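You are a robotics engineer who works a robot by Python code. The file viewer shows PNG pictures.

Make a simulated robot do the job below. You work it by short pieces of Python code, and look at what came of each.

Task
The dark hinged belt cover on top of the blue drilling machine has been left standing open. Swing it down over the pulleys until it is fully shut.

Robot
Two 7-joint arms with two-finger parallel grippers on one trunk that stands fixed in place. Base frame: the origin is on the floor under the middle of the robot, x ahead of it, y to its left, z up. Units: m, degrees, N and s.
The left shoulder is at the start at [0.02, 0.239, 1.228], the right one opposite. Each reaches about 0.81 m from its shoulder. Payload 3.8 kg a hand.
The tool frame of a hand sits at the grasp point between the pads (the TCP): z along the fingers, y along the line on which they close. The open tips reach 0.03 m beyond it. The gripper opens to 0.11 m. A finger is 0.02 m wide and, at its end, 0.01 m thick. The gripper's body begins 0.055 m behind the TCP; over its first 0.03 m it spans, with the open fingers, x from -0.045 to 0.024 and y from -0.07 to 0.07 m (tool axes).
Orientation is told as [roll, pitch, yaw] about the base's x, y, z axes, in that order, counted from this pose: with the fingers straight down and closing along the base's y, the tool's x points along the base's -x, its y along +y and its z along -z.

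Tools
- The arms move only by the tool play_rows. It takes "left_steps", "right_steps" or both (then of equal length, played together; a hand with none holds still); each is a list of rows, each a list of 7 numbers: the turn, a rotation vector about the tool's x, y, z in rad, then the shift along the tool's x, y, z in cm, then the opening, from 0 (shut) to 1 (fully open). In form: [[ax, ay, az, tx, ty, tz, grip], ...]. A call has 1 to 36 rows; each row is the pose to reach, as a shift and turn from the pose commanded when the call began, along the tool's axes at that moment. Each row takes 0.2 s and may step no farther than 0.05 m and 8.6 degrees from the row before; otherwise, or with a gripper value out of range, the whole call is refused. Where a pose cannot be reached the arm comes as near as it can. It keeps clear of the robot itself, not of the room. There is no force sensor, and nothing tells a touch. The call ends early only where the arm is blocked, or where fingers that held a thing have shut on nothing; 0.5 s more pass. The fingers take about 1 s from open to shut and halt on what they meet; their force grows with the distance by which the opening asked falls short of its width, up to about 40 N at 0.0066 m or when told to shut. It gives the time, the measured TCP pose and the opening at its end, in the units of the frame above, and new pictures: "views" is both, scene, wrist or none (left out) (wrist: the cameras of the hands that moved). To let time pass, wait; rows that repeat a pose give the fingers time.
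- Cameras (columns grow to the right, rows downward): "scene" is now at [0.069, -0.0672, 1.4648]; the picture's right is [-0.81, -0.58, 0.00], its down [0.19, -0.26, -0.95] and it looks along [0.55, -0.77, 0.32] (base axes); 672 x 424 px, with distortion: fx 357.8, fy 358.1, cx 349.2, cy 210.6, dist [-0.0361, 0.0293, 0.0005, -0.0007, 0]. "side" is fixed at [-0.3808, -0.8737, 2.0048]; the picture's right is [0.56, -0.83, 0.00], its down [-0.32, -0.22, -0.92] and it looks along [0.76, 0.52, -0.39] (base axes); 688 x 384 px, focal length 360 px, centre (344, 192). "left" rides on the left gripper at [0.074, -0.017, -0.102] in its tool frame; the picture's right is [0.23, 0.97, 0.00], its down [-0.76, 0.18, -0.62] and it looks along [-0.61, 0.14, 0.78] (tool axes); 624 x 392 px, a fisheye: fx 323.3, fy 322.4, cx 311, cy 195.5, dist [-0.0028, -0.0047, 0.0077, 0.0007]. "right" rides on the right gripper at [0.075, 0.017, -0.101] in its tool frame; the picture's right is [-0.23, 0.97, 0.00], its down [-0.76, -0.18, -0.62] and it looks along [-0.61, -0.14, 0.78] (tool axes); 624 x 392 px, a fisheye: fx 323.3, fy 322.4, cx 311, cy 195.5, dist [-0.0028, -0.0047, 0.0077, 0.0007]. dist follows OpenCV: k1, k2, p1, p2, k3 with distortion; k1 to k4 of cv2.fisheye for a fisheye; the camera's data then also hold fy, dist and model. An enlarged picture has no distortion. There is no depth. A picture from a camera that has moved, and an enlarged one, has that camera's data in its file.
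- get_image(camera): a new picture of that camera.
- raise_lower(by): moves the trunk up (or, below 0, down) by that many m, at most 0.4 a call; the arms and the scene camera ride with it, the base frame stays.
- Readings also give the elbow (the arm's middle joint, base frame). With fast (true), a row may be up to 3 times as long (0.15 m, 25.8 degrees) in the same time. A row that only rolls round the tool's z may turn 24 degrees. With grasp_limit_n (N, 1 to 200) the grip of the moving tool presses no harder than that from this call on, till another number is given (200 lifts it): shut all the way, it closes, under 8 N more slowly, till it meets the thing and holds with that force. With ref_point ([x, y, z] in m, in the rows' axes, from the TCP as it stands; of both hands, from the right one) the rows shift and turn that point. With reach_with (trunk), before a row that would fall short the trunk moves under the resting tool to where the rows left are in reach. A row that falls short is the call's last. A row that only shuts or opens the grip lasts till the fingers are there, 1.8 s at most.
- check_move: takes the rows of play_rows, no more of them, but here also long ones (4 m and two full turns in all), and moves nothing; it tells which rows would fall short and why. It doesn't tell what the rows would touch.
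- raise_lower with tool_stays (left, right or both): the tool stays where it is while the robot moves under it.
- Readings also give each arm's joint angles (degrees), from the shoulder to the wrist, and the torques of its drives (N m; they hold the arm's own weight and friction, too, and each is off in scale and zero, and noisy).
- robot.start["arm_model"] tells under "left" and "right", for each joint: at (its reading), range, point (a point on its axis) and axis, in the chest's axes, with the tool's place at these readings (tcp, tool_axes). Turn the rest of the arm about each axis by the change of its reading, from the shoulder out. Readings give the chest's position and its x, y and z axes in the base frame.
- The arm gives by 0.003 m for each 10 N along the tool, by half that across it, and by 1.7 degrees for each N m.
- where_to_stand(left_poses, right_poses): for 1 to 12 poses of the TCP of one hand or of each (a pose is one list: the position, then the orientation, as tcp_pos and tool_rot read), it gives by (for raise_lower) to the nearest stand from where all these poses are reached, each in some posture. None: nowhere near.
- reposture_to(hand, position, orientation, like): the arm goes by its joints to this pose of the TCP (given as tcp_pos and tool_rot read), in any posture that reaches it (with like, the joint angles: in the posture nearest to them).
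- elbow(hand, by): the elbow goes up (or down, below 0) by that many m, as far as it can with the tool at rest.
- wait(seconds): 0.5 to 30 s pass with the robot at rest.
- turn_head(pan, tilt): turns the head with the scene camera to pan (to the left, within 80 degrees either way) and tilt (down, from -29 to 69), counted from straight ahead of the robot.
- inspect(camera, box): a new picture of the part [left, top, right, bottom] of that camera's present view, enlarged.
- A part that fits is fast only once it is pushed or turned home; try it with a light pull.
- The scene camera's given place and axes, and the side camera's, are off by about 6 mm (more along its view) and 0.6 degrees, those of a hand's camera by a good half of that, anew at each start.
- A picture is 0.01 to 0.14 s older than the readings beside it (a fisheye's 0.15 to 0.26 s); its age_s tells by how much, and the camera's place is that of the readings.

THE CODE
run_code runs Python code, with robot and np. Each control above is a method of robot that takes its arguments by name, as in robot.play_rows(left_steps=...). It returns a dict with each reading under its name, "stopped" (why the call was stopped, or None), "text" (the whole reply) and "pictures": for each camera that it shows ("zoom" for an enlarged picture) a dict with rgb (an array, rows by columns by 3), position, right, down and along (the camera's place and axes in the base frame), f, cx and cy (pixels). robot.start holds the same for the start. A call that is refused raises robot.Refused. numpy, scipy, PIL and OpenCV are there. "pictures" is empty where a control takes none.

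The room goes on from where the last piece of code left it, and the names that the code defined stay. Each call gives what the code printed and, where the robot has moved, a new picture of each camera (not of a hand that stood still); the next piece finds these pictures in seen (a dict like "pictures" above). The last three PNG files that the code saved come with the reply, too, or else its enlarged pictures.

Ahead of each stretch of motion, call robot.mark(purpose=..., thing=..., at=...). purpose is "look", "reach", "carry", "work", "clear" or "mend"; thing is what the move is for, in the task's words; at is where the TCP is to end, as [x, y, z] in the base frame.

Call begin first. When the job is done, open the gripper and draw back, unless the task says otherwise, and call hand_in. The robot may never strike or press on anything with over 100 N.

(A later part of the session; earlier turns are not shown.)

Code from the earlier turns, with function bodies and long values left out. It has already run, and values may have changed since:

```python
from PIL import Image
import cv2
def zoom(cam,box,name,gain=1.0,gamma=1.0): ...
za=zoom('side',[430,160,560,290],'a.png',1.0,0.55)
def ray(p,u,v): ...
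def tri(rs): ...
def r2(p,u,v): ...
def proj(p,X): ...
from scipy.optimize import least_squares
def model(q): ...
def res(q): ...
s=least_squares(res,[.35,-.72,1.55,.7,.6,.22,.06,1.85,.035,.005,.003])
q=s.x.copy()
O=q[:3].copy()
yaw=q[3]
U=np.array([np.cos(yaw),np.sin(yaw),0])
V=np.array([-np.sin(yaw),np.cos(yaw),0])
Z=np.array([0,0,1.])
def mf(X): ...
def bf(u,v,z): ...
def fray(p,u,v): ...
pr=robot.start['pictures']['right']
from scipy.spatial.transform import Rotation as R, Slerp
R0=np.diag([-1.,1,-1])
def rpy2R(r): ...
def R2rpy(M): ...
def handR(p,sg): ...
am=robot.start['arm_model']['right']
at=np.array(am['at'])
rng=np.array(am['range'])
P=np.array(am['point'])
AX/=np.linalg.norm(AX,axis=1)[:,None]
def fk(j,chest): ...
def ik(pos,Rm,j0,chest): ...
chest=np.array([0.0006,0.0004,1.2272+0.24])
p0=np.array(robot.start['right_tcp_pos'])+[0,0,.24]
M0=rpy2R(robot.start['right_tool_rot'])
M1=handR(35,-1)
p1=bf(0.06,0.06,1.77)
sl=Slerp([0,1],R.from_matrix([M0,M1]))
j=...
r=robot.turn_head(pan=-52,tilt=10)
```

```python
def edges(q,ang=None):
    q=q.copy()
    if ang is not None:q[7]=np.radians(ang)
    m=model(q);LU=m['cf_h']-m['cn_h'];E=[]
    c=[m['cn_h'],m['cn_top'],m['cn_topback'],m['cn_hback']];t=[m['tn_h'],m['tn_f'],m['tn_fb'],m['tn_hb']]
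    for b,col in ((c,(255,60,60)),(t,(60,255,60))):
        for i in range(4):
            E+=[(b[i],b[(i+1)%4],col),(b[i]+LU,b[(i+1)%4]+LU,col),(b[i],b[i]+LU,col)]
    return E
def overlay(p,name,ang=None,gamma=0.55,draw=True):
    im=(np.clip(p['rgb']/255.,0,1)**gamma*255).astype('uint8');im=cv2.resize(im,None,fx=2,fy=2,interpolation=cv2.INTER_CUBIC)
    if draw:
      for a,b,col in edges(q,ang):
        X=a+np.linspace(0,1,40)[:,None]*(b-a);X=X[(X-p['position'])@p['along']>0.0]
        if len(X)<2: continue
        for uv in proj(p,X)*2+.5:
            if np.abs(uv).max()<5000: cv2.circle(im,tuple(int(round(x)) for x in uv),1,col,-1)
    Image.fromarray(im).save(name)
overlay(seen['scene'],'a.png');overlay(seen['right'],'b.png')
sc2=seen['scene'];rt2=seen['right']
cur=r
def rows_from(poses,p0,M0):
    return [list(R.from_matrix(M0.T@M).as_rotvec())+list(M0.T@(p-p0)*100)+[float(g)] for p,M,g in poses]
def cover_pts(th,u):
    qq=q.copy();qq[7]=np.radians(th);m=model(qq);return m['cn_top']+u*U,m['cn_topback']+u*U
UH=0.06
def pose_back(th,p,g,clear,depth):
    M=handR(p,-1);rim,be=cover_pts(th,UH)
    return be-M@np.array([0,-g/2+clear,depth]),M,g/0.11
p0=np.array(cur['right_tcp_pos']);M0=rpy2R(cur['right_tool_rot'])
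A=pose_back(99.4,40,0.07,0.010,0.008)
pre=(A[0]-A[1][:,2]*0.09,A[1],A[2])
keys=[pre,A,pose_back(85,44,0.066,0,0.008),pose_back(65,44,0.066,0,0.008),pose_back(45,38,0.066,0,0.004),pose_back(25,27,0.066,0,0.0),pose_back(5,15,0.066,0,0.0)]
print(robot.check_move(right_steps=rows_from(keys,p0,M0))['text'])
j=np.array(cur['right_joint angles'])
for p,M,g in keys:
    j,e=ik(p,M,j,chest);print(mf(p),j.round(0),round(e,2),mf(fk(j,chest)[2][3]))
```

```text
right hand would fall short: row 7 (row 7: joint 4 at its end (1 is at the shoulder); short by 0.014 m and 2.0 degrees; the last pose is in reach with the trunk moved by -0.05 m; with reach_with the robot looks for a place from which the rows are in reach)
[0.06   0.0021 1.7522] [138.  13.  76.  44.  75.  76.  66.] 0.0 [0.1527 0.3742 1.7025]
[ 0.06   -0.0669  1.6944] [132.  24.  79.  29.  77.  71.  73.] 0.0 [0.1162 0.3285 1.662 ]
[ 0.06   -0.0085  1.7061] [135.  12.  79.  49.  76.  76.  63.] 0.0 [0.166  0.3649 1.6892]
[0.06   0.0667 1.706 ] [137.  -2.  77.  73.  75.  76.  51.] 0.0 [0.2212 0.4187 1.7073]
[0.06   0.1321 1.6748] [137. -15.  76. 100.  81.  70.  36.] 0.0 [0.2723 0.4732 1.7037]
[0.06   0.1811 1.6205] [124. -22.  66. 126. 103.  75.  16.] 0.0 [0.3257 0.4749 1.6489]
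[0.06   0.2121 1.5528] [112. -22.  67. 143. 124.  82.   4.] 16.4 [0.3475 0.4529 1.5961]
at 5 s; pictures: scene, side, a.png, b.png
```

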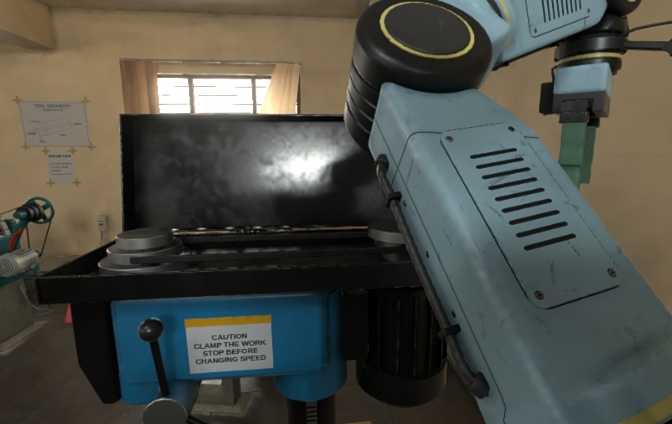

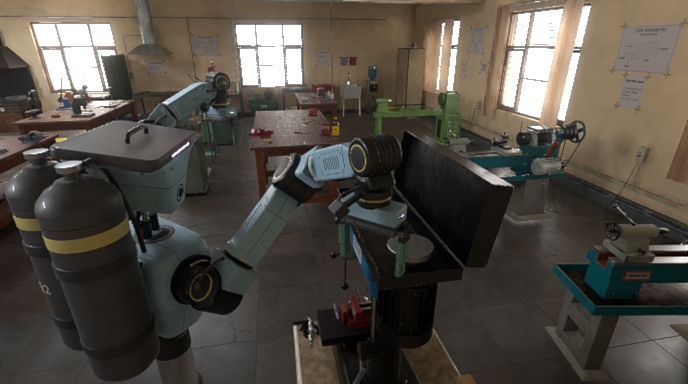

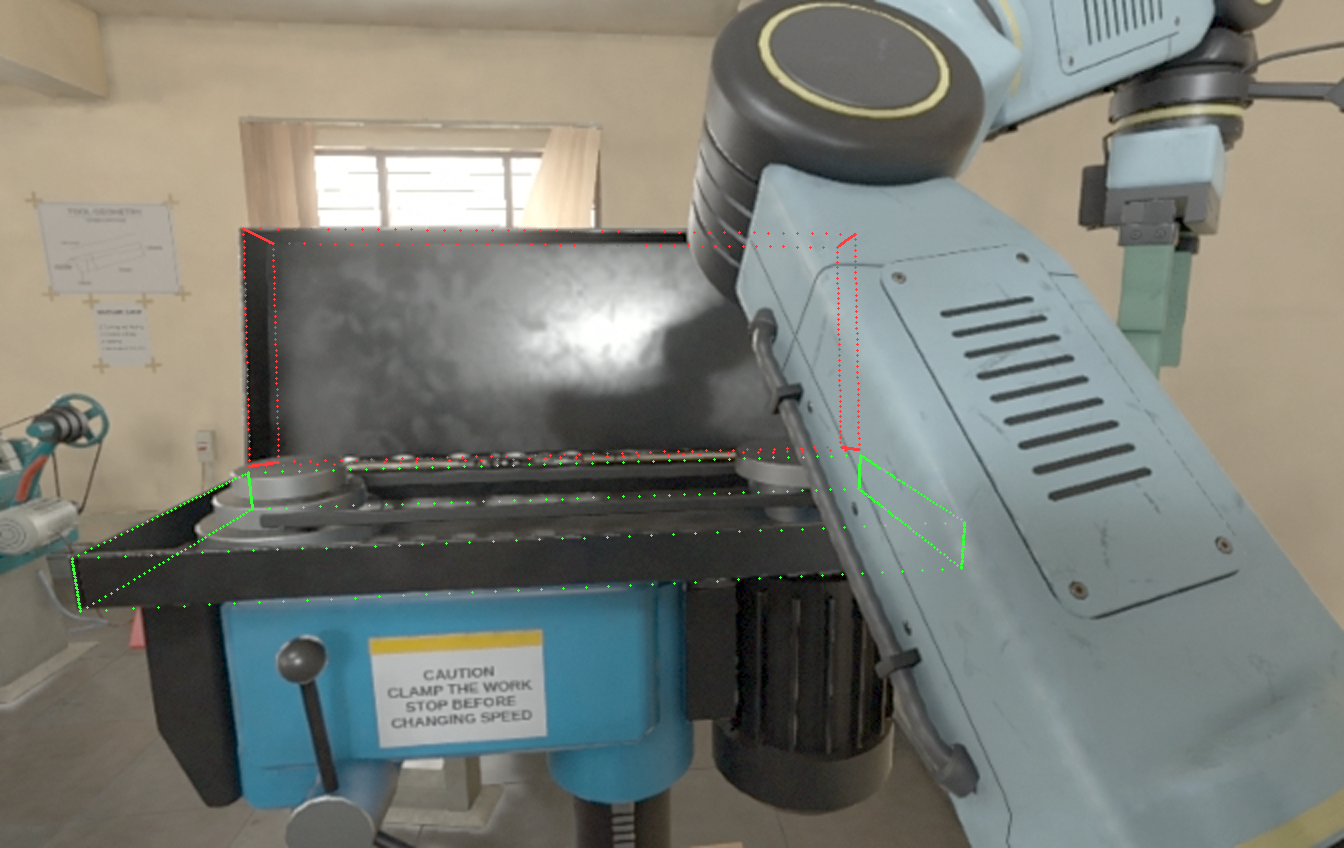

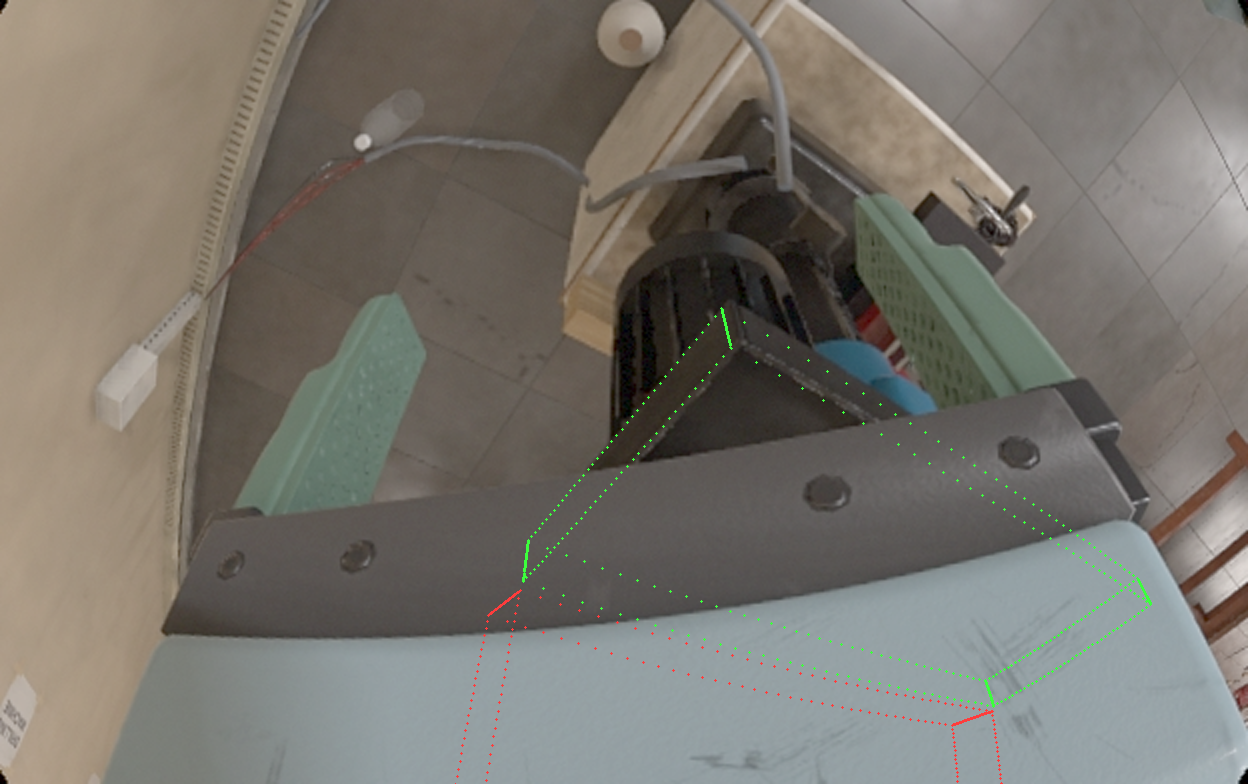

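```python
def cage(th,p,over=0.02,cu=0.0,cl=0.006):
    M=handR(p,-1);d=M[:,2];w=-M[:,1];rim,be=cover_pts(th,UH);ph=np.radians(th-p)
    dt=max(d@be,d@rim)+over
    wu=w@be+max(0,(dt-d@be)*np.tan(-ph))+cu
    wl=w@rim-0.003*max(0,np.sin(ph))-cl
    wl=min(wl,wu-0.062)
    return U*(U@be)+d*(dt-0.03)+w*(wu+wl)/2,M,min(1,(wu-wl)/0.11)
A=cage(99.4,40,0.022,0.010)
pre=(A[0]-A[1][:,2]*0.07,A[1],A[2])
keys=[pre,A]+[cage(t,p) for t,p in [(85,44),(65,46),(45,43),(25,39),(4,35)]]
E=keys[-1]
keys+=[(E[0]-E[1][:,2]*0.03,E[1],1),(E[0]-E[1][:,2]*0.06+Z*0.06,handR(45,-1),1)]
print(robot.check_move(right_steps=rows_from(keys,p0,M0))['text'])
j=np.array(cur['right_joint angles'])
for p,M,g in keys:
    j,e=ik(p,M,j,chest);print(mf(p),round(g*.11,4),j.round(0),round(e,2),mf(fk(j,chest)[2][3]))
# clearance of the hand to the open cover on the approach
def hand_pts(p,M,g):
    h=g*0.055;pts=[]
    for sy in(-1,1):
        for x in(-.01,.01):
            for z in np.linspace(-.055,.03,6):
                pts+=[(x,sy*h,z),(x,sy*(h+.014),z)]
        for x in(-.045,.024):
            for z in(-.055,-.1):pts.append((x,sy*.07,z))
    pts+=[(.09,.017,-.09)]
    return p+np.array(pts)@M.T
sl=Slerp([0,1],R.from_matrix([M0,pre[1]]))
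N=14;ts=np.arange(1,N+1)/N;ss=ts*ts*(3-2*ts)
appr=[(p0+(pre[0]-p0)*t+Z*0.03*np.sin(np.pi*t),sl(t).as_matrix(),1+(pre[2]-1)*t) for t in ss]
th=q[7];e=np.cos(th)*V+np.sin(th)*Z;n=-np.sin(th)*V+np.cos(th)*Z
for a in appr:
    X=hand_pts(*a)-O;c=np.c_[X@U,X@e,X@n];dd=np.linalg.norm(c-np.clip(c,0,q[4:7]),axis=1)
    print(mf(a[0]),dd.min().round(3),(X[:,2].min()).round(3))
```

```text
every row is in reach
[ 0.06   -0.0158  1.7424] 0.062 [138.  16.  78.  39.  75.  75.  68.] 0.0 [0.1407 0.3625 1.695 ]
[ 0.06   -0.0694  1.6974] 0.062 [133.  26.  79.  23.  76.  71.  76.] 0.01 [0.1023 0.3254 1.6598]
[ 0.06   -0.0085  1.709 ] 0.062 [135.  12.  79.  48.  75.  76.  64.] 0.0 [0.1631 0.3655 1.6909]
[0.06   0.0672 1.7098] 0.062 [138.  -1.  78.  70.  72.  78.  53.] 0.0 [0.2135 0.4169 1.7104]
[0.06   0.1371 1.6825] 0.062 [138. -14.  76.  95.  74.  74.  40.] 0.0 [0.2623 0.4716 1.7107]
[0.06   0.1797 1.6277] 0.0683 [136. -22.  76. 116.  82.  69.  27.] 0.0 [0.2971 0.5015 1.6937]
[0.06   0.1966 1.5604] 0.0829 [120. -22.  68. 132. 100.  77.  14.] 0.0 [0.3339 0.4661 1.6314]
[0.06   0.2211 1.5776] 0.11 [117. -22.  60. 133.  97.  84.  15.] 0.0 [0.3387 0.4638 1.6219]
[0.06   0.2457 1.6548] 0.11 [125. -19.  52. 115.  78.  94.  26.] 0.0 [0.3145 0.4697 1.6601]
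[-0.0828  0.2538  1.6405] 0.224 0.098
[-0.0769  0.2426  1.6486] 0.214 0.104
[-0.0678  0.2255  1.6609] 0.197 0.113
[-0.0562  0.2036  1.6759] 0.177 0.124
[-0.0426  0.178   1.692 ] 0.157 0.136
[-0.0279  0.1501  1.7072] 0.126 0.147
[-0.0124  0.121   1.72  ] 0.095 0.157
[0.003  0.0919 1.7295] 0.066 0.164
[0.0178 0.064  1.7357] 0.045 0.169
[0.0313 0.0384 1.7391] 0.034 0.173
[0.0429 0.0165 1.7409] 0.026 0.175
[ 0.052  -0.0006  1.7418] 0.029 0.176
[ 0.0579 -0.0118  1.7423] 0.017 0.177
[ 0.06   -0.0158  1.7424] 0.012 0.178
at 5 s; pictures: scene, side
```

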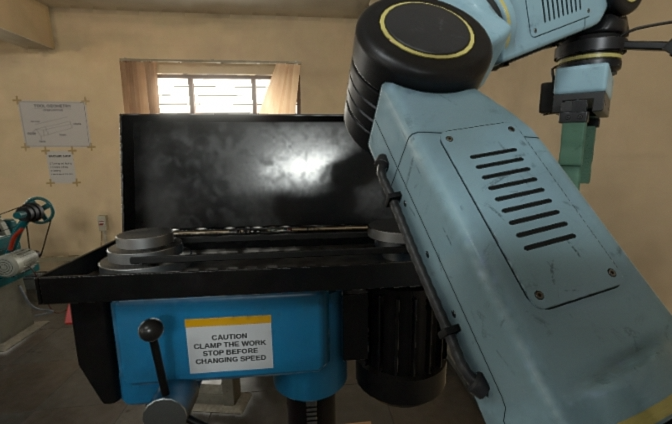

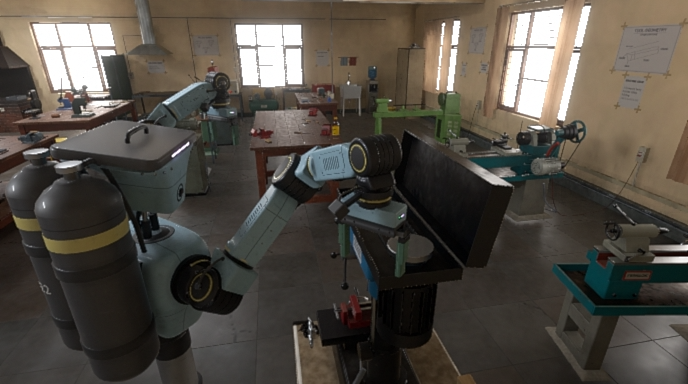

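```python
A=cage(99.4,38,0.021,0.009)
pre=(A[0]-A[1][:,2]*0.08,A[1],A[2])
sl=Slerp([0,1],R.from_matrix([M0,pre[1]]))
N=14;ts=np.arange(1,N+1)/N;ss=ts*ts*(3-2*ts)
appr=[(p0+(pre[0]-p0)*t+Z*0.03*np.sin(np.pi*t),sl(t).as_matrix(),1+(pre[2]-1)*t) for t in ss]
robot.mark(purpose='reach',thing='belt cover',at=list(pre[0]))
r=robot.play_rows(right_steps=rows_from(appr,p0,M0));print(r['text']);print(pre[0],R2rpy(pre[1]))
cmd=pre
```

```text
time_s: 7.8
left_tcp_pos: [0.4659, 0.2402, 1.6879]
left_tool_rot: [-0.1, -0.3, 0.1]
left_grip_width: 0.11
left_joint angles: [148.0, 10.5, -146.5, 38.4, -27.8, 115.3, -167.5]
left_joint torques: [13.47, -0.27, 2.11, -3.97, 0.11, 0.07, 0.06]
left_elbow: [0.2099, 0.2822, 1.7248]
right_tcp_pos: [0.4243, -0.6654, 1.7448]
right_tool_rot: [-51.8, 0.2, 45.0]
right_grip_width: 0.0618
right_joint angles: [139.4, 10.3, 82.5, 47.8, 70.8, 70.6, 64.5]
right_joint torques: [11.99, -6.74, -3.41, -3.32, 0.47, -0.73, -0.04]
right_elbow: [0.22, -0.3249, 1.7063]
right joints allow a turn about the tool's z of: [110.0, -250.0]
trunk travel left (down, up): [-0.565, 0.005]
chest position: [-0.0001, 0.0005, 1.4674]
chest axes: [[1.0, 0.0, -0.0002], [0.0, 1.0, 0.0], [0.0002, 0.0, 1.0]]
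head pan, tilt: [-52.0, 10.0]
[ 0.424  -0.6698  1.7458] [-52.       0.      45.1441]
at 8 s; pictures: scene, right, side
```

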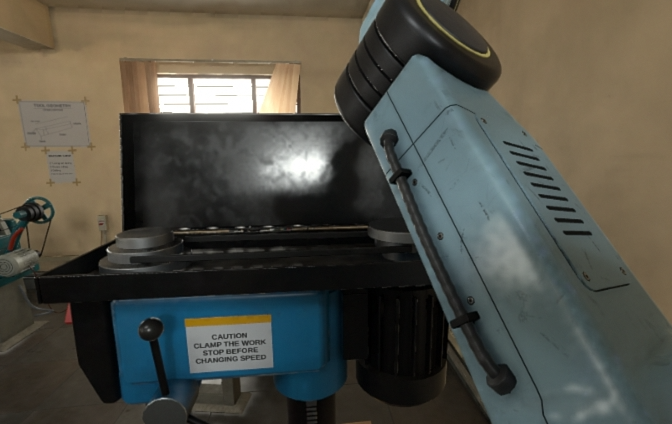

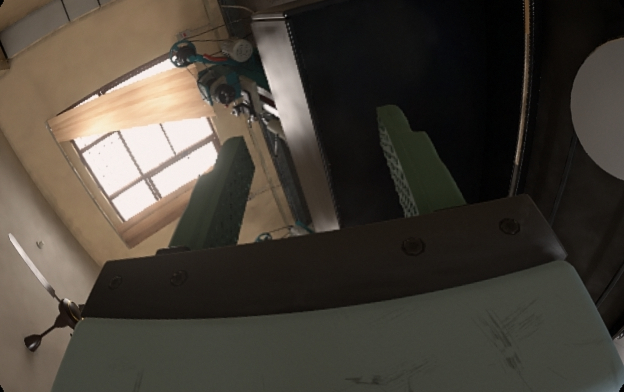

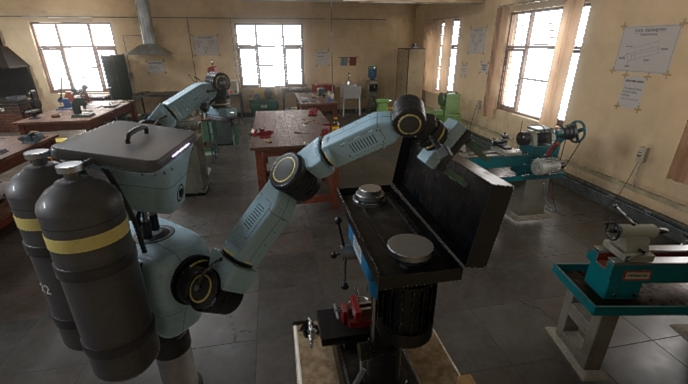

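```python
g=robot.get_image(camera='right');print(g['text']);rt3=g['pictures']['right'];print({a:b for a,b in rt3.items() if a!='rgb'})
overlay(rt3,'a.png')
zs=zoom('side',[400,110,530,220],'b.png',1,0.55)
Mc=rpy2R(r['right_tool_rot']);pc=np.array(r['right_tcp_pos'])
print(proj(rt3,pc+np.array([[x,y,.03] for y in(-.031,.031) for x in(.01,-.01)])@Mc.T)*2+.5)
print(Mc.T@(rt3['position']-pc))
```

```text
taken
{'position': array([ 0.3098, -0.6557,  1.7941]), 'right': array([-0.2662,  0.585 , -0.7662]), 'down': array([0.2701, 0.8082, 0.5232]), 'along': array([ 0.9254, -0.0677, -0.3731]), 'f': 323.3, 'cx': 311.0, 'cy': 195.5, 'fy': 322.4, 'dist': array([-0.0028, -0.0047,  0.0077,  0.0007]), 'model': 'fisheye', 'age_s': 0.244}
[[489.7311 290.5022]
 [516.6761 358.1228]
 [756.184  235.5172]
 [766.1385 310.2376]]
[ 0.0743  0.0158 -0.0993]
at 8 s; pictures: a.png, b.png
```

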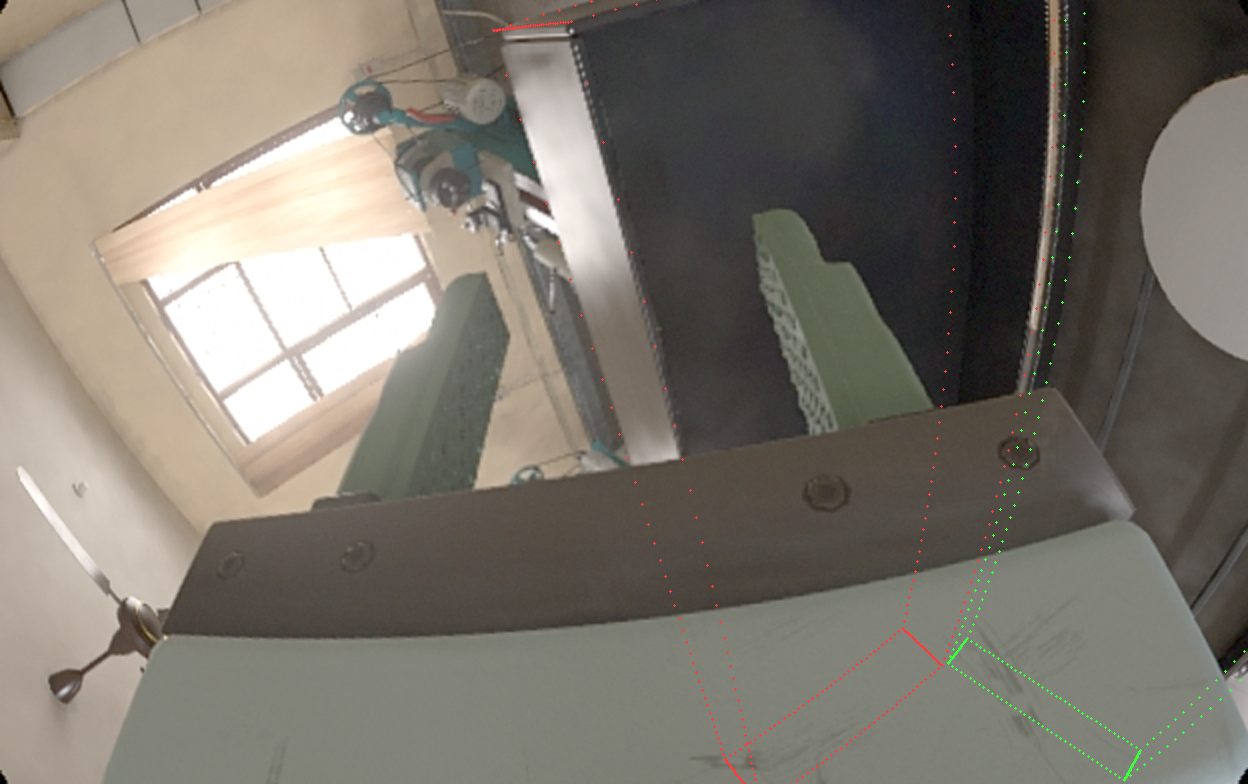

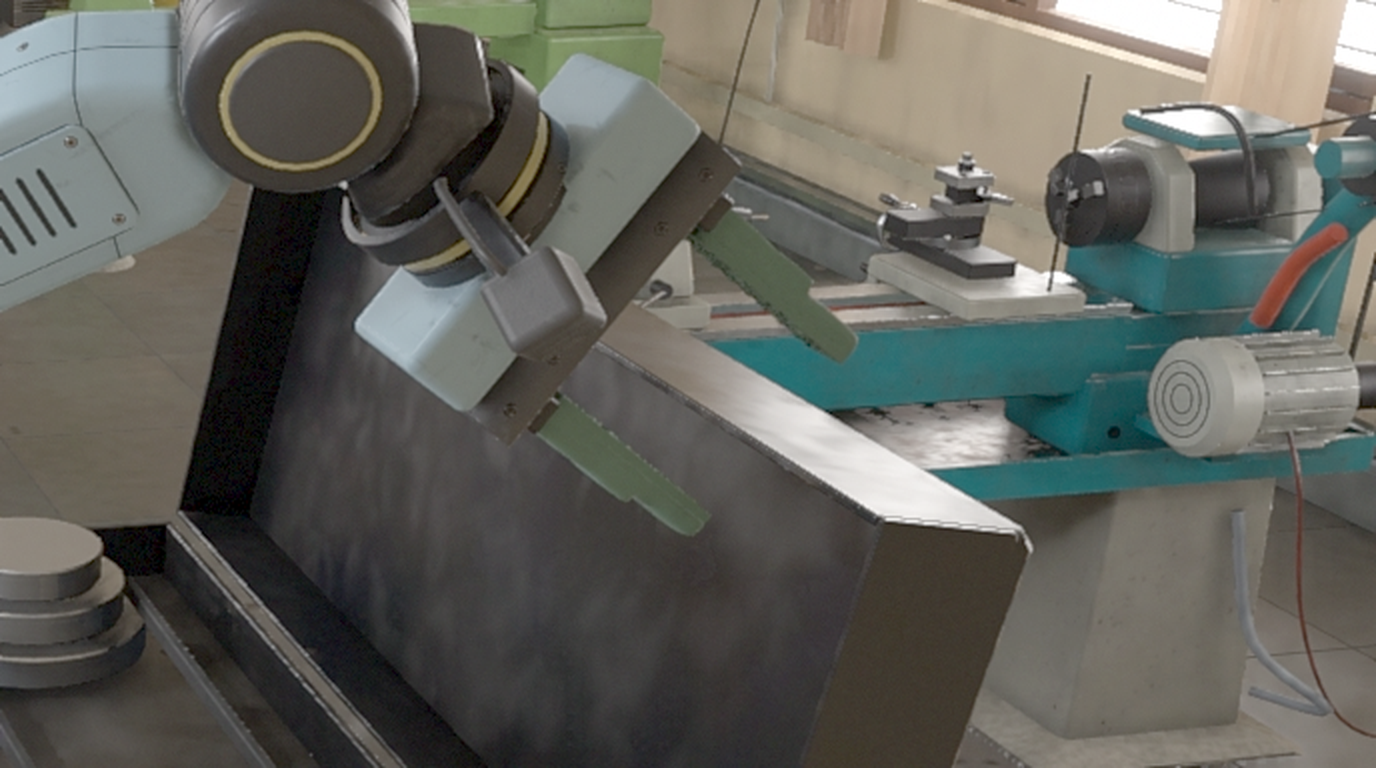

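```python
cmd=(pre[0]+np.array([0,0.0025,-0.0003]),pre[1],pre[2])
def go(poses,**kw):
    global cmd,r
    r=robot.play_rows(right_steps=rows_from(poses,cmd[0],cmd[1]),**kw)
    cmd=poses[-1]
    print('stopped',r['stopped']);print('\n'.join(l for l in r['text'].split('\n') if not l.startswith('left')))
    print('err',mf(r['right_tcp_pos'])-mf(cmd[0]))
def line(a,b,N):
    sl=Slerp([0,1],R.from_matrix([a[1],b[1]]));ts=np.arange(1,N+1)/N;ss=np.clip(ts*ts*(3-2*ts),0,1)
    return [(a[0]+(b[0]-a[0])*t,sl(t).as_matrix(),a[2]+(b[2]-a[2])*t) for t in ss]
robot.mark(purpose='reach',thing='belt cover',at=list(A[0]))
go(line(cmd,A,7))
zs=zoom('side',[420,125,550,235],'b.png',1,0.55)
overlay(robot.get_image(camera='right')['pictures']['right'],'a.png')
```

```text
stopped None
time_s: 9.6
right_tcp_pos: [0.4644, -0.7095, 1.7016]
right_tool_rot: [-51.7, 0.2, 45.1]
right_grip_width: 0.062
right_joint angles: [133.7, 21.7, 84.2, 31.9, 72.3, 67.5, 71.5]
right_joint torques: [9.23, -4.79, -1.21, -2.85, 0.61, -0.91, 0.09]
right_elbow: [0.2267, -0.387, 1.669]
right joints allow a turn about the tool's z of: [100.0, -250.0]
trunk travel left (down, up): [-0.565, 0.005]
chest position: [-0.0031, 0.0033, 1.4685]
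chest axes: [[1.0, 0.0, 0.0018], [0.0, 1.0, -0.0018], [-0.0018, 0.0018, 1.0]]
head pan, tilt: [-52.0, 10.0]
err [0.0004 0.0064 0.005 ]
at 10 s; pictures: scene, right, left, side, b.png, a.png
```

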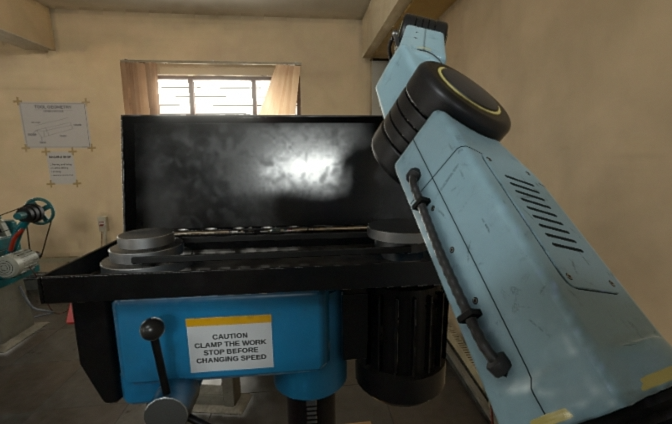

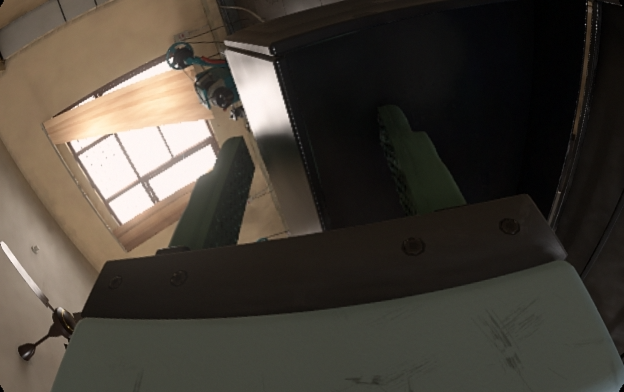

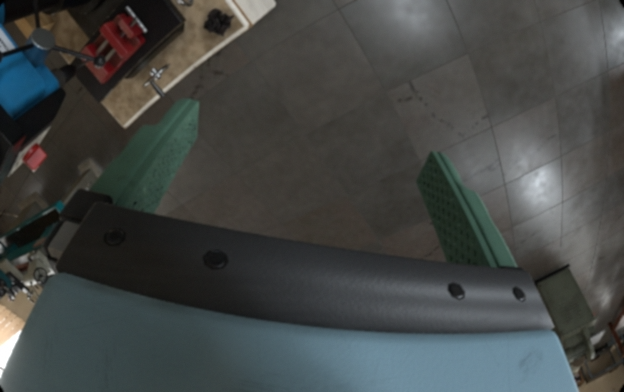

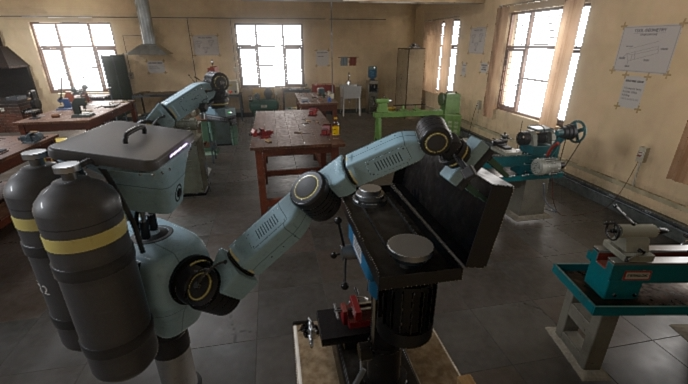

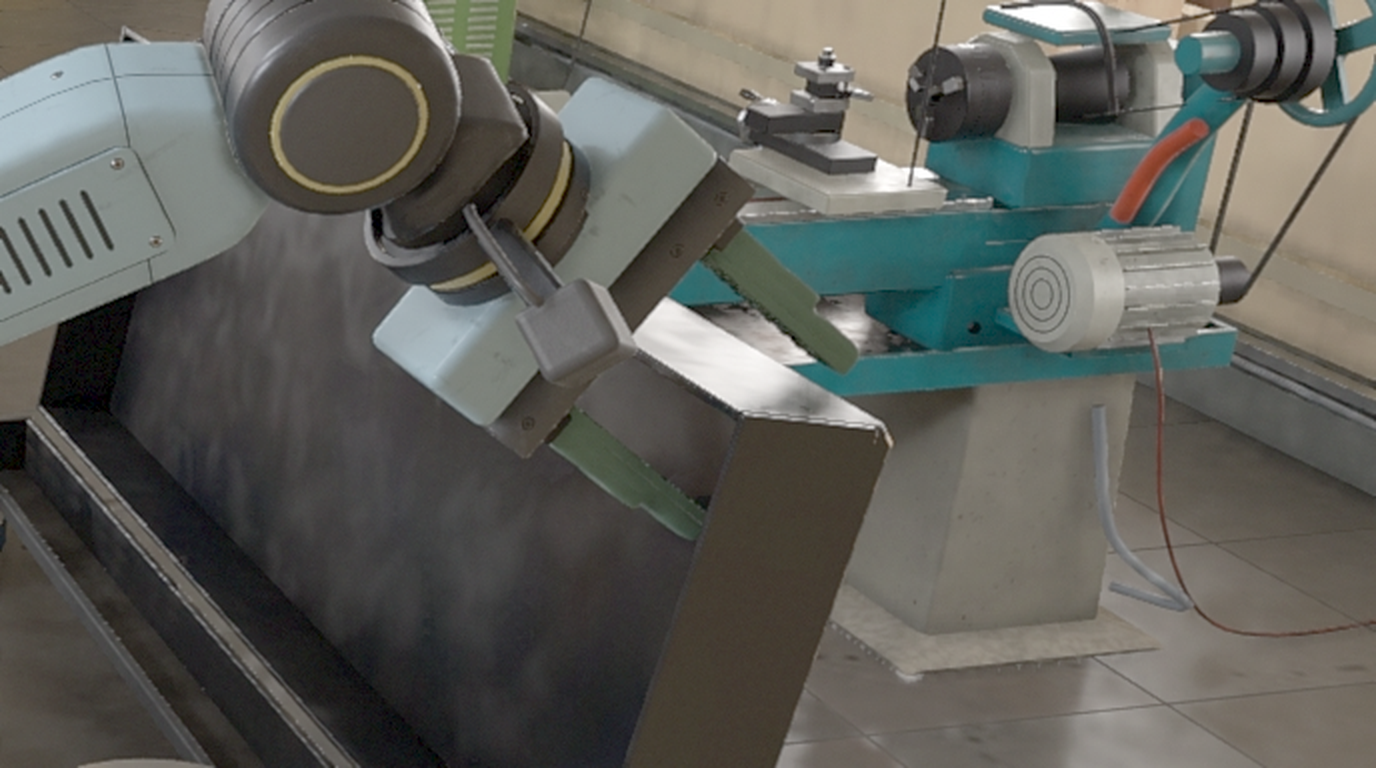

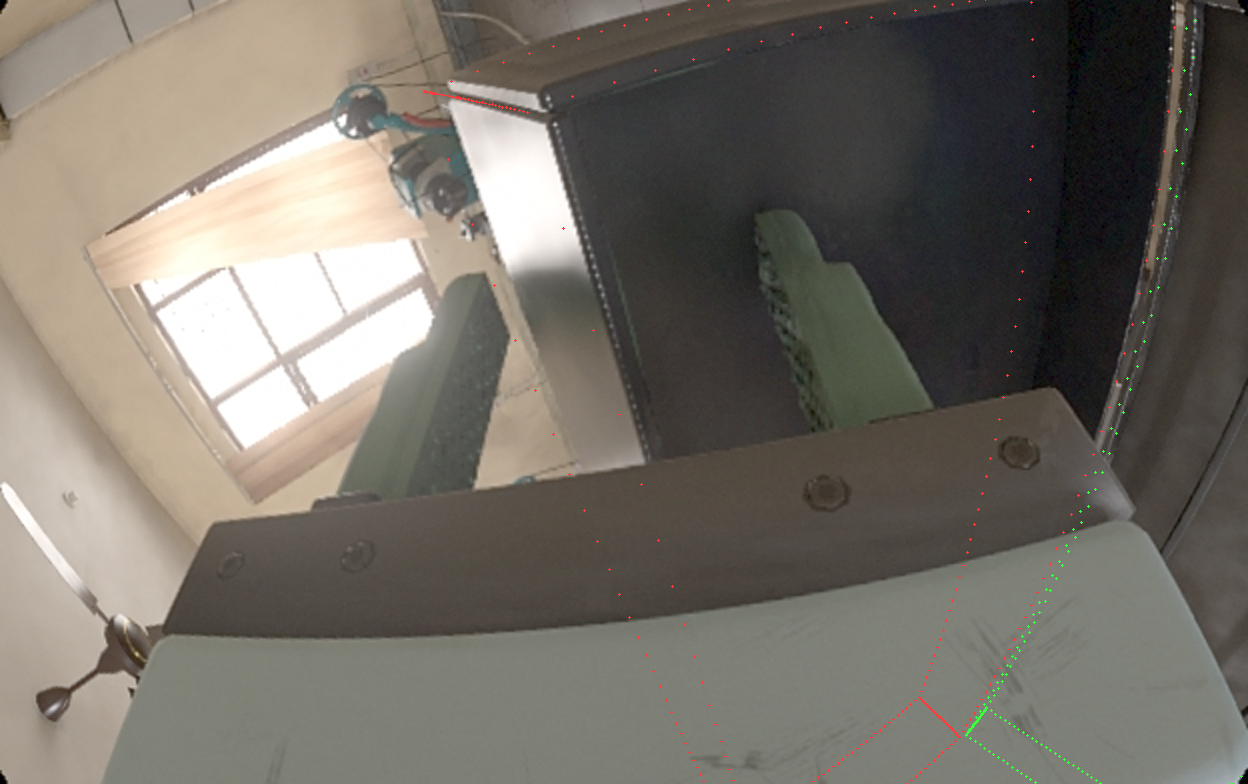

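```python
rt4=robot.get_image(camera='right')['pictures']['right']
Mc=rpy2R(r['right_tool_rot']);pc=np.array(r['right_tcp_pos'])
print('cam in tool',Mc.T@(rt4['position']-pc))
def T(X): return Mc.T@(X-pc)
for name,a,b,c in [('rim',(573,27),(548,93),(739,412)),('back',(503,33),(449,82),(886,428))]:
    for rs in ([r2(rt3,*a),r2(rt4,*b)],[r2(rt3,*a),r2(rt4,*b),r2(zs,*c)],[r2(rt4,*b),r2(zs,*c)]):
        X,e=tri(rs);print(name,mf(X),T(X),np.round(e,4))
print('model',mf(model(q)['cn_top']),mf(model(q)['cn_topback']),T(model(q)['cn_top']),T(model(q)['cn_topback']))
print('tips in side',proj(zs,pc+np.array([[x,y,.03] for y in(-.031,.031) for x in(.01,-.01)])@Mc.T)*2+.5)
o,d=r2(za,673,145);print('corner before',proj(zs,o+d)*2+.5)
z5=zoom('side',[470,165,520,205],'b.png',1,0.55)
z6=zoom('right',[200,10,460,240],'a.png',1,0.45)
```

```text
cam in tool [ 0.074   0.0184 -0.0997]
rim [ 0.0213 -0.1158  1.6677] [ 0.039  -0.0066  0.0633] [0.0011 0.0011]
rim [ 0.0059 -0.0378  1.7151] [ 0.0546  0.0045 -0.0273] [0.0036 0.0046 0.0016]
rim [ 0.001  -0.0337  1.7171] [ 0.0595  0.0055 -0.0317] [0.0021 0.0021]
back [ 0.0174 -0.1405  1.6801] [ 0.0428 -0.0316  0.075 ] [0.0026 0.0026]
back [ 0.0107 -0.0945  1.7025] [ 0.0497 -0.0207  0.0251] [0.0031 0.0044 0.0026]
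back [ 0.0069 -0.0913  1.7041] [ 0.0535 -0.02    0.0216] [0.0028 0.0028]
model [-0.     -0.0341  1.7175] [-0.     -0.089   1.7084] [ 0.0605  0.005  -0.0316] [ 0.0604 -0.0219  0.0171]
tips in side [[840.5334 376.7794]
 [805.4478 356.7825]
 [714.0244 518.5646]
 [682.0385 495.8966]]
corner before [[740.0394 415.7402]]
at 10 s; pictures: b.png, a.png
```

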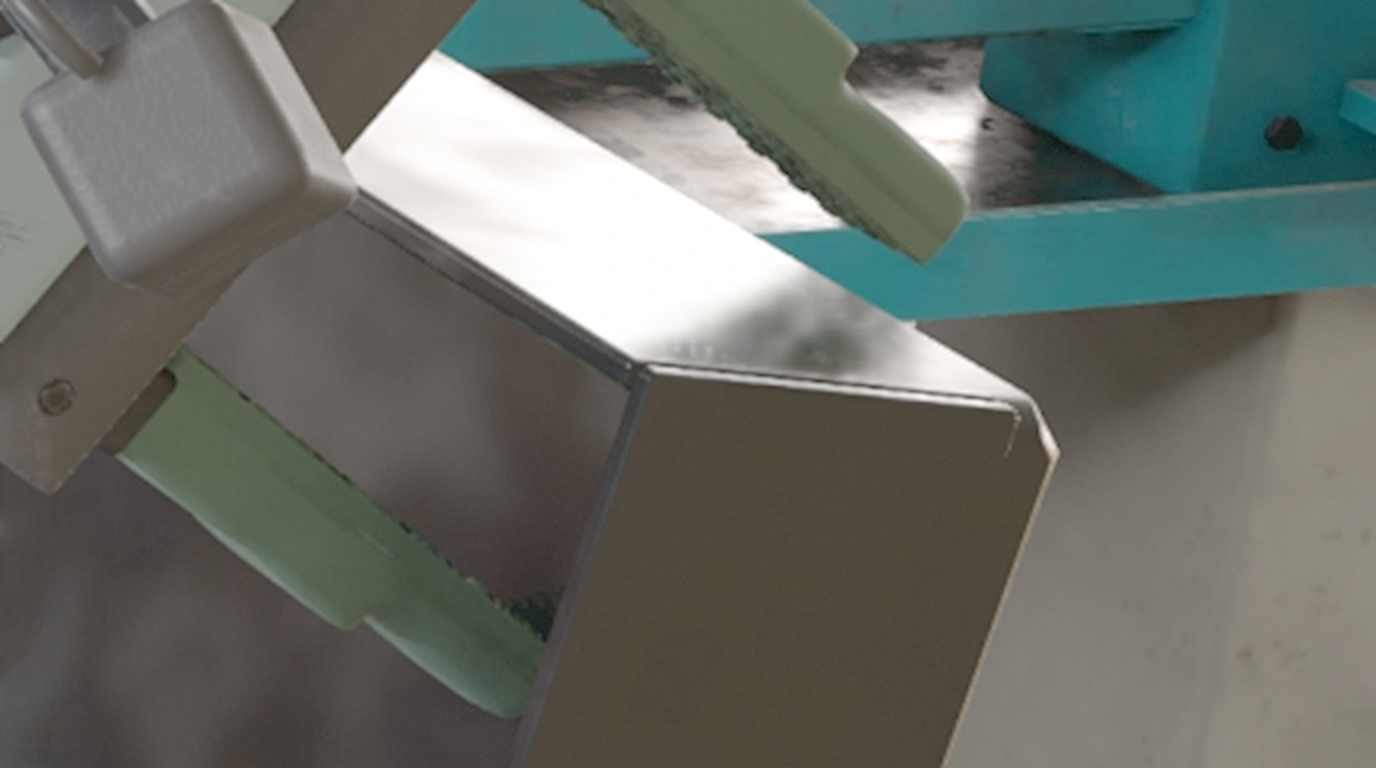

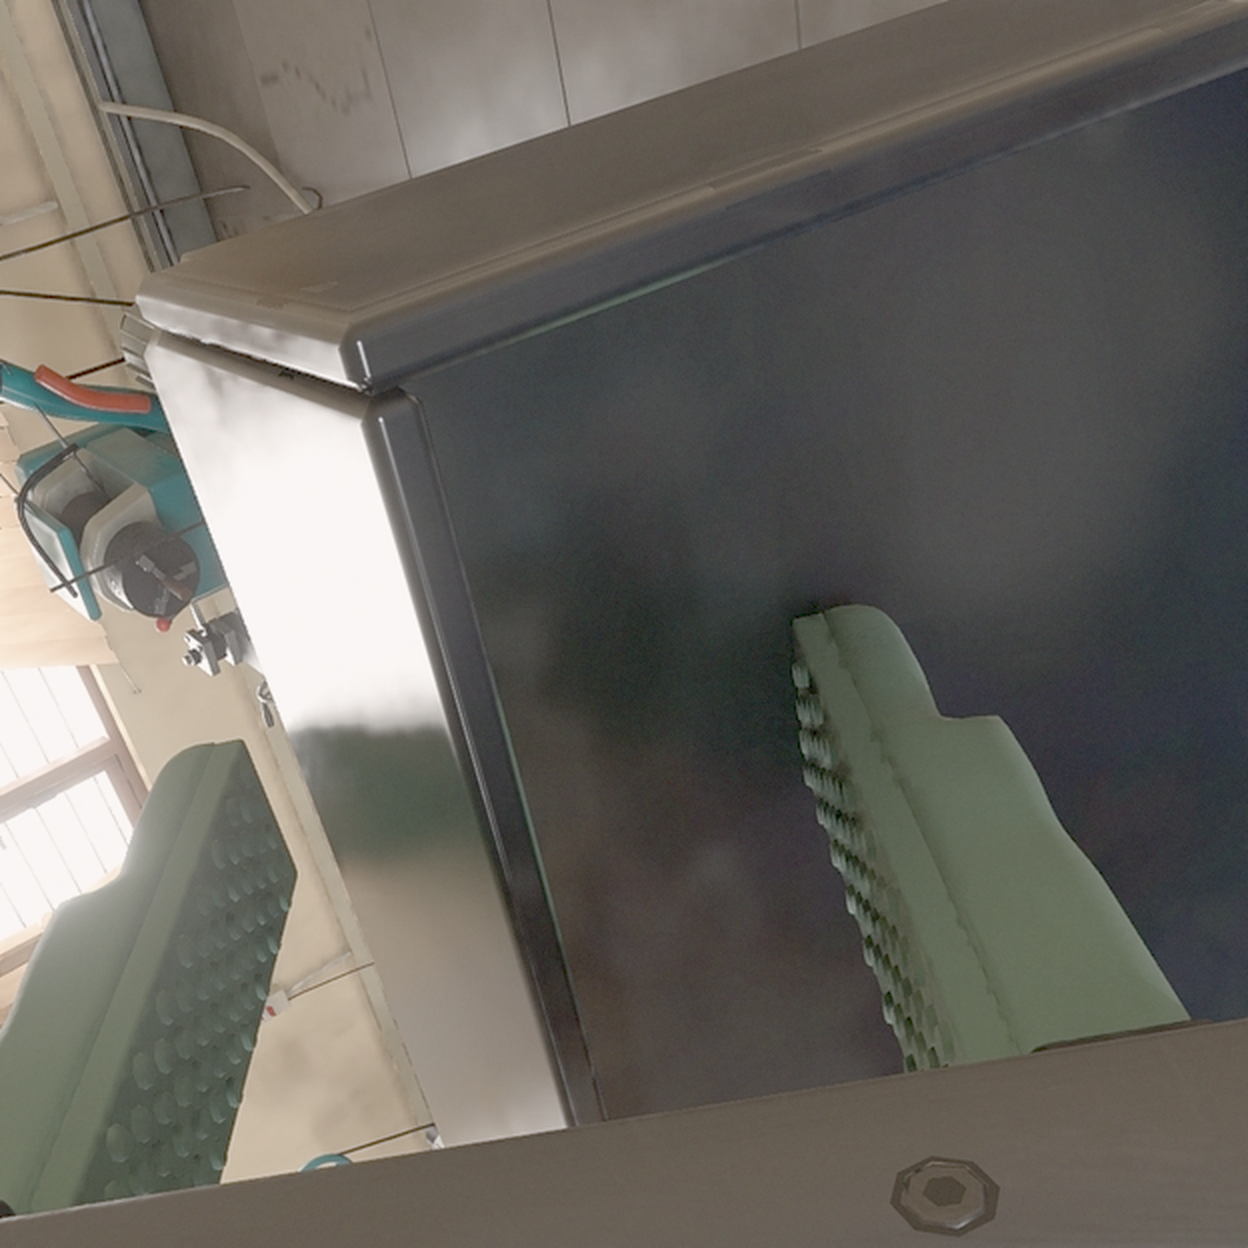

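```python
plan=[(99.4,38,.012,.007),(99.4,39,.014,.001),(99.2,40.5,.017,-.004),(98,42,.019,-.004),(96,43.5,.02,-.004),(93.5,45,.021,-.004),(90.5,46,.022,-.003),(87,47,.022,-.003),(83.5,48,.022,-.002),(80,49,.022,-.002),(76.5,50,.022,-.001),(73,50,.022,0),(70,50,.022,0),(67,50,.022,0),(64,49.5,.022,0),(61,49,.022,0.001),(58,48,.022,.001),(55,47,.022,.002),(52,46,.022,.002),(50,45,.022,.002)]
poses=[cage(t,p,o,c,0.003) for t,p,o,c in plan]
print([round(x[2]*.11,4) for x in poses])
c=robot.check_move(right_steps=rows_from(poses,cmd[0],cmd[1]))['text'];print(c)
if c.startswith('every'):
    robot.mark(purpose='work',thing='belt cover',at=list(poses[-1][0]))
    go(poses)
    zs=zoom('side',[320,130,520,300],'b.png',1,0.55)
    rt5=robot.get_image(camera='right')['pictures']['right'];overlay(rt5,'a.png',50)
```

```text
[np.float64(0.062), np.float64(0.062), np.float64(0.062), np.float64(0.062), np.float64(0.062), np.float64(0.062), np.float64(0.062), np.float64(0.062), np.float64(0.062), np.float64(0.062), np.float64(0.062), np.float64(0.062), np.float64(0.062), np.float64(0.062), np.float64(0.062), np.float64(0.062), np.float64(0.062), np.float64(0.062), np.float64(0.062), np.float64(0.062)]
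every row is in reach
stopped None
time_s: 13.8
right_tcp_pos: [0.3374, -0.5827, 1.6982]
right_tool_rot: [-45.6, -0.1, 45.1]
right_grip_width: 0.0632
right_joint angles: [140.7, -10.3, 79.7, 86.7, 70.4, 73.7, 45.5]
right_joint torques: [7.44, -0.7, -2.76, -2.43, -0.64, 0.7, -0.01]
right_elbow: [0.2197, -0.2129, 1.7206]
right joints allow a turn about the tool's z of: [130.0, -240.0]
trunk travel left (down, up): [-0.565, 0.005]
chest position: [0.0004, 0.0005, 1.4674]
chest axes: [[1.0, 0.0, 0.0], [0.0, 1.0, -0.0005], [0.0, 0.0005, 1.0]]
head pan, tilt: [-52.0, 10.0]
err [ 0.0007 -0.0006  0.006 ]
at 14 s; pictures: scene, right, side, b.png, a.png
```

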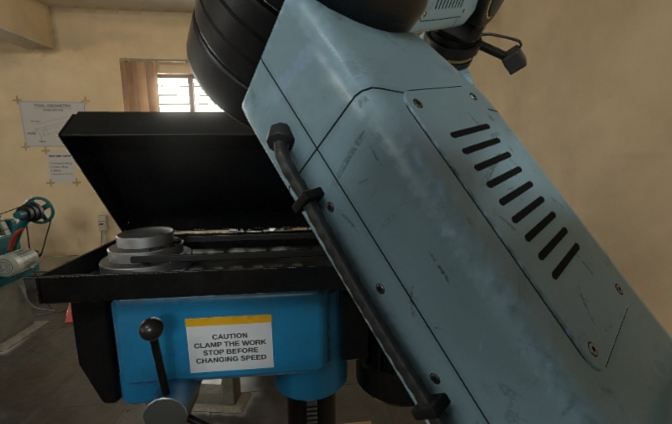

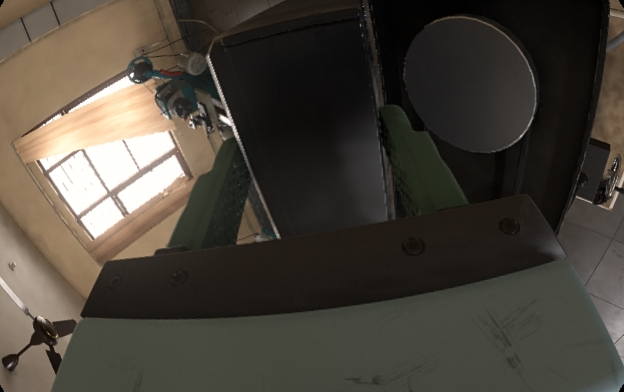

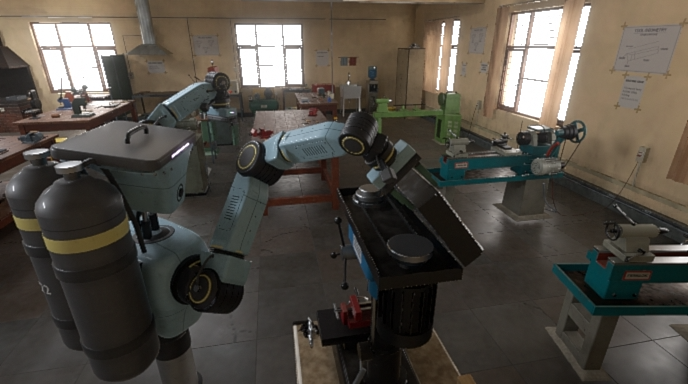

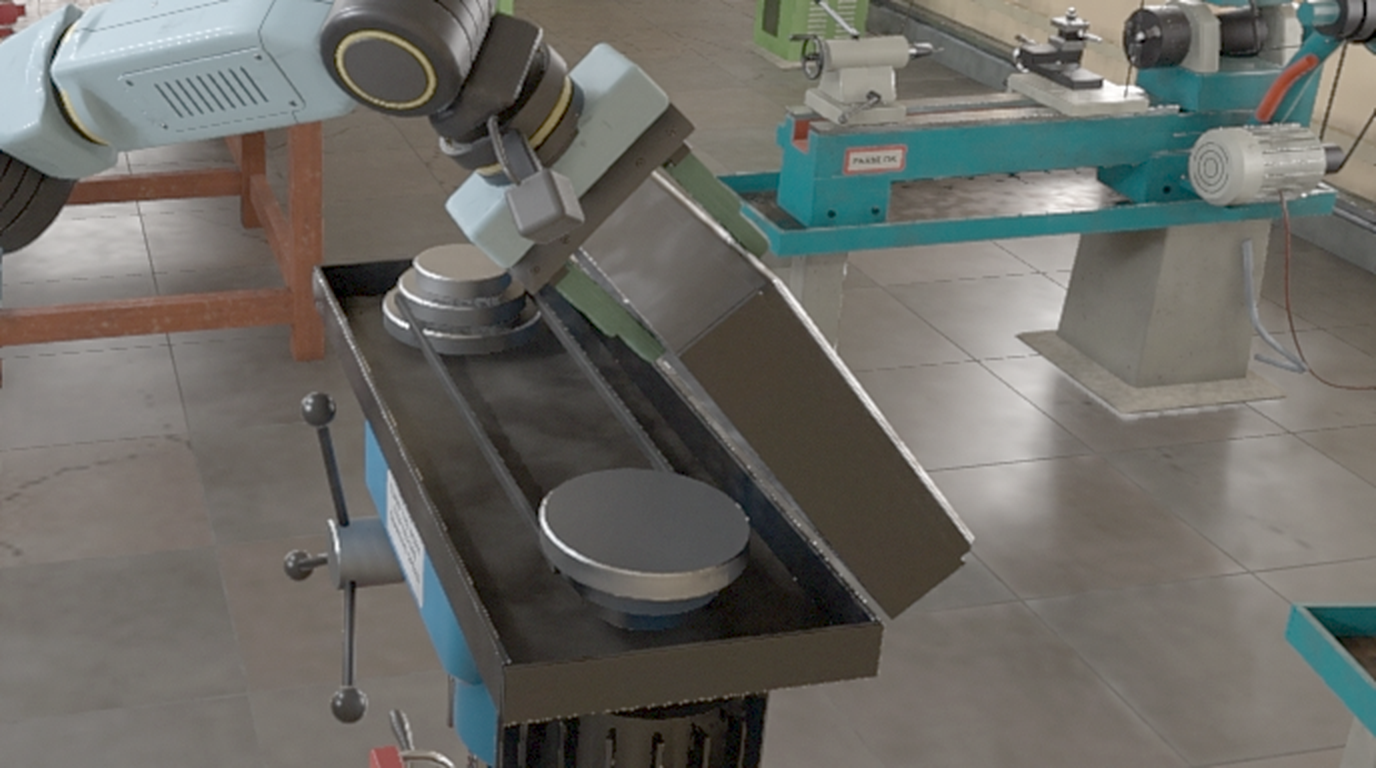

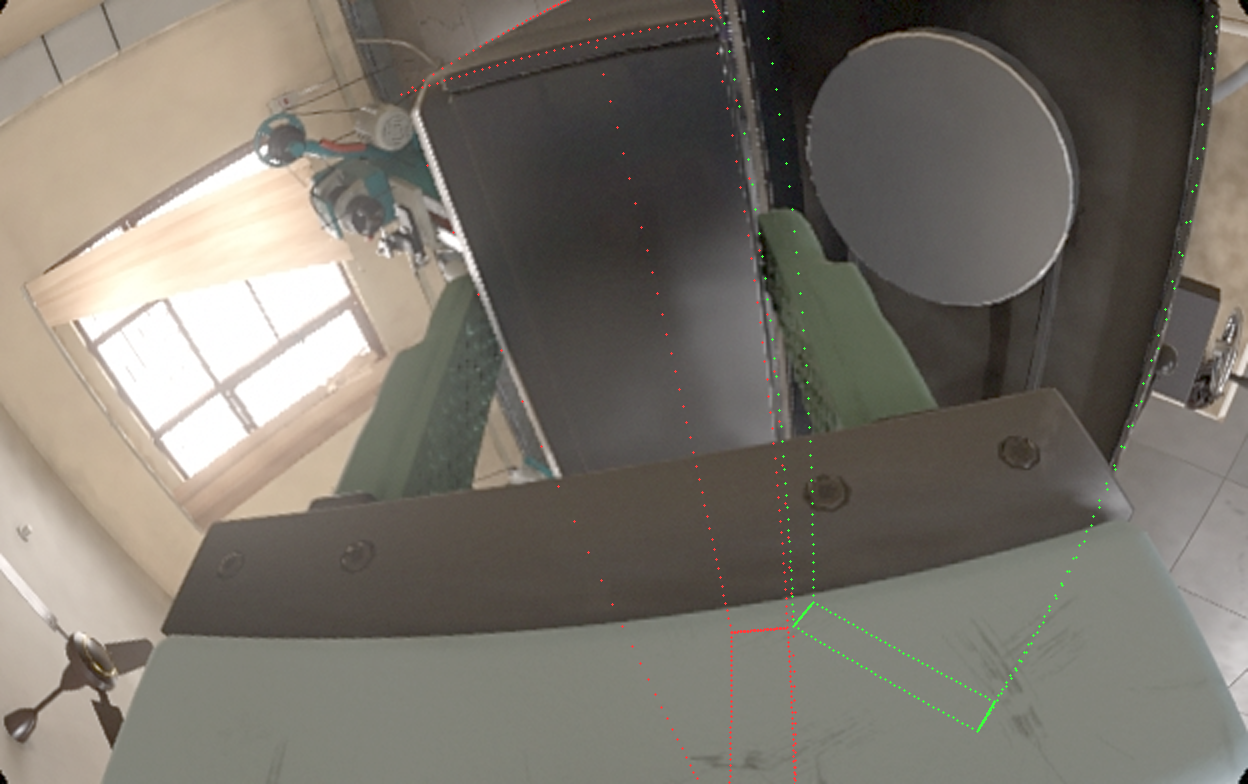

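```python
z7=zoom('side',[365,165,495,295],'b.png',1,0.5)
z8=zoom('scene',[20,95,230,315],'c.png',1,0.45)
z9=zoom('right',[180,0,460,250],'a.png',1,0.45)
# rough external force from joint torques
def jac(j):
    p,M,_=fk(j,chest);J=[]
    for i in range(7):
        jj=j.copy();jj[i]+=0.01;p2,M2,_=fk(jj,chest);J.append(np.r_[(p2-p),R.from_matrix(M2@M.T).as_rotvec()]/np.radians(.01))
    return np.array(J)
J=jac(np.array(r['right_joint angles']));Mc=rpy2R(r['right_tool_rot']);pc=np.array(r['right_tcp_pos'])
print(J[:,:3]@Mc)
```

```text
[[ 0.1613 -0.1137 -0.3386]
 [ 0.4226  0.1108  0.2665]
 [-0.2837  0.093   0.2935]
 [ 0.192   0.2764  0.1046]
 [-0.1304 -0.1275 -0.0004]
 [-0.1328  0.1359 -0.0001]
 [-0.     -0.     -0.    ]]
at 14 s; pictures: b.png, c.png, a.png
```

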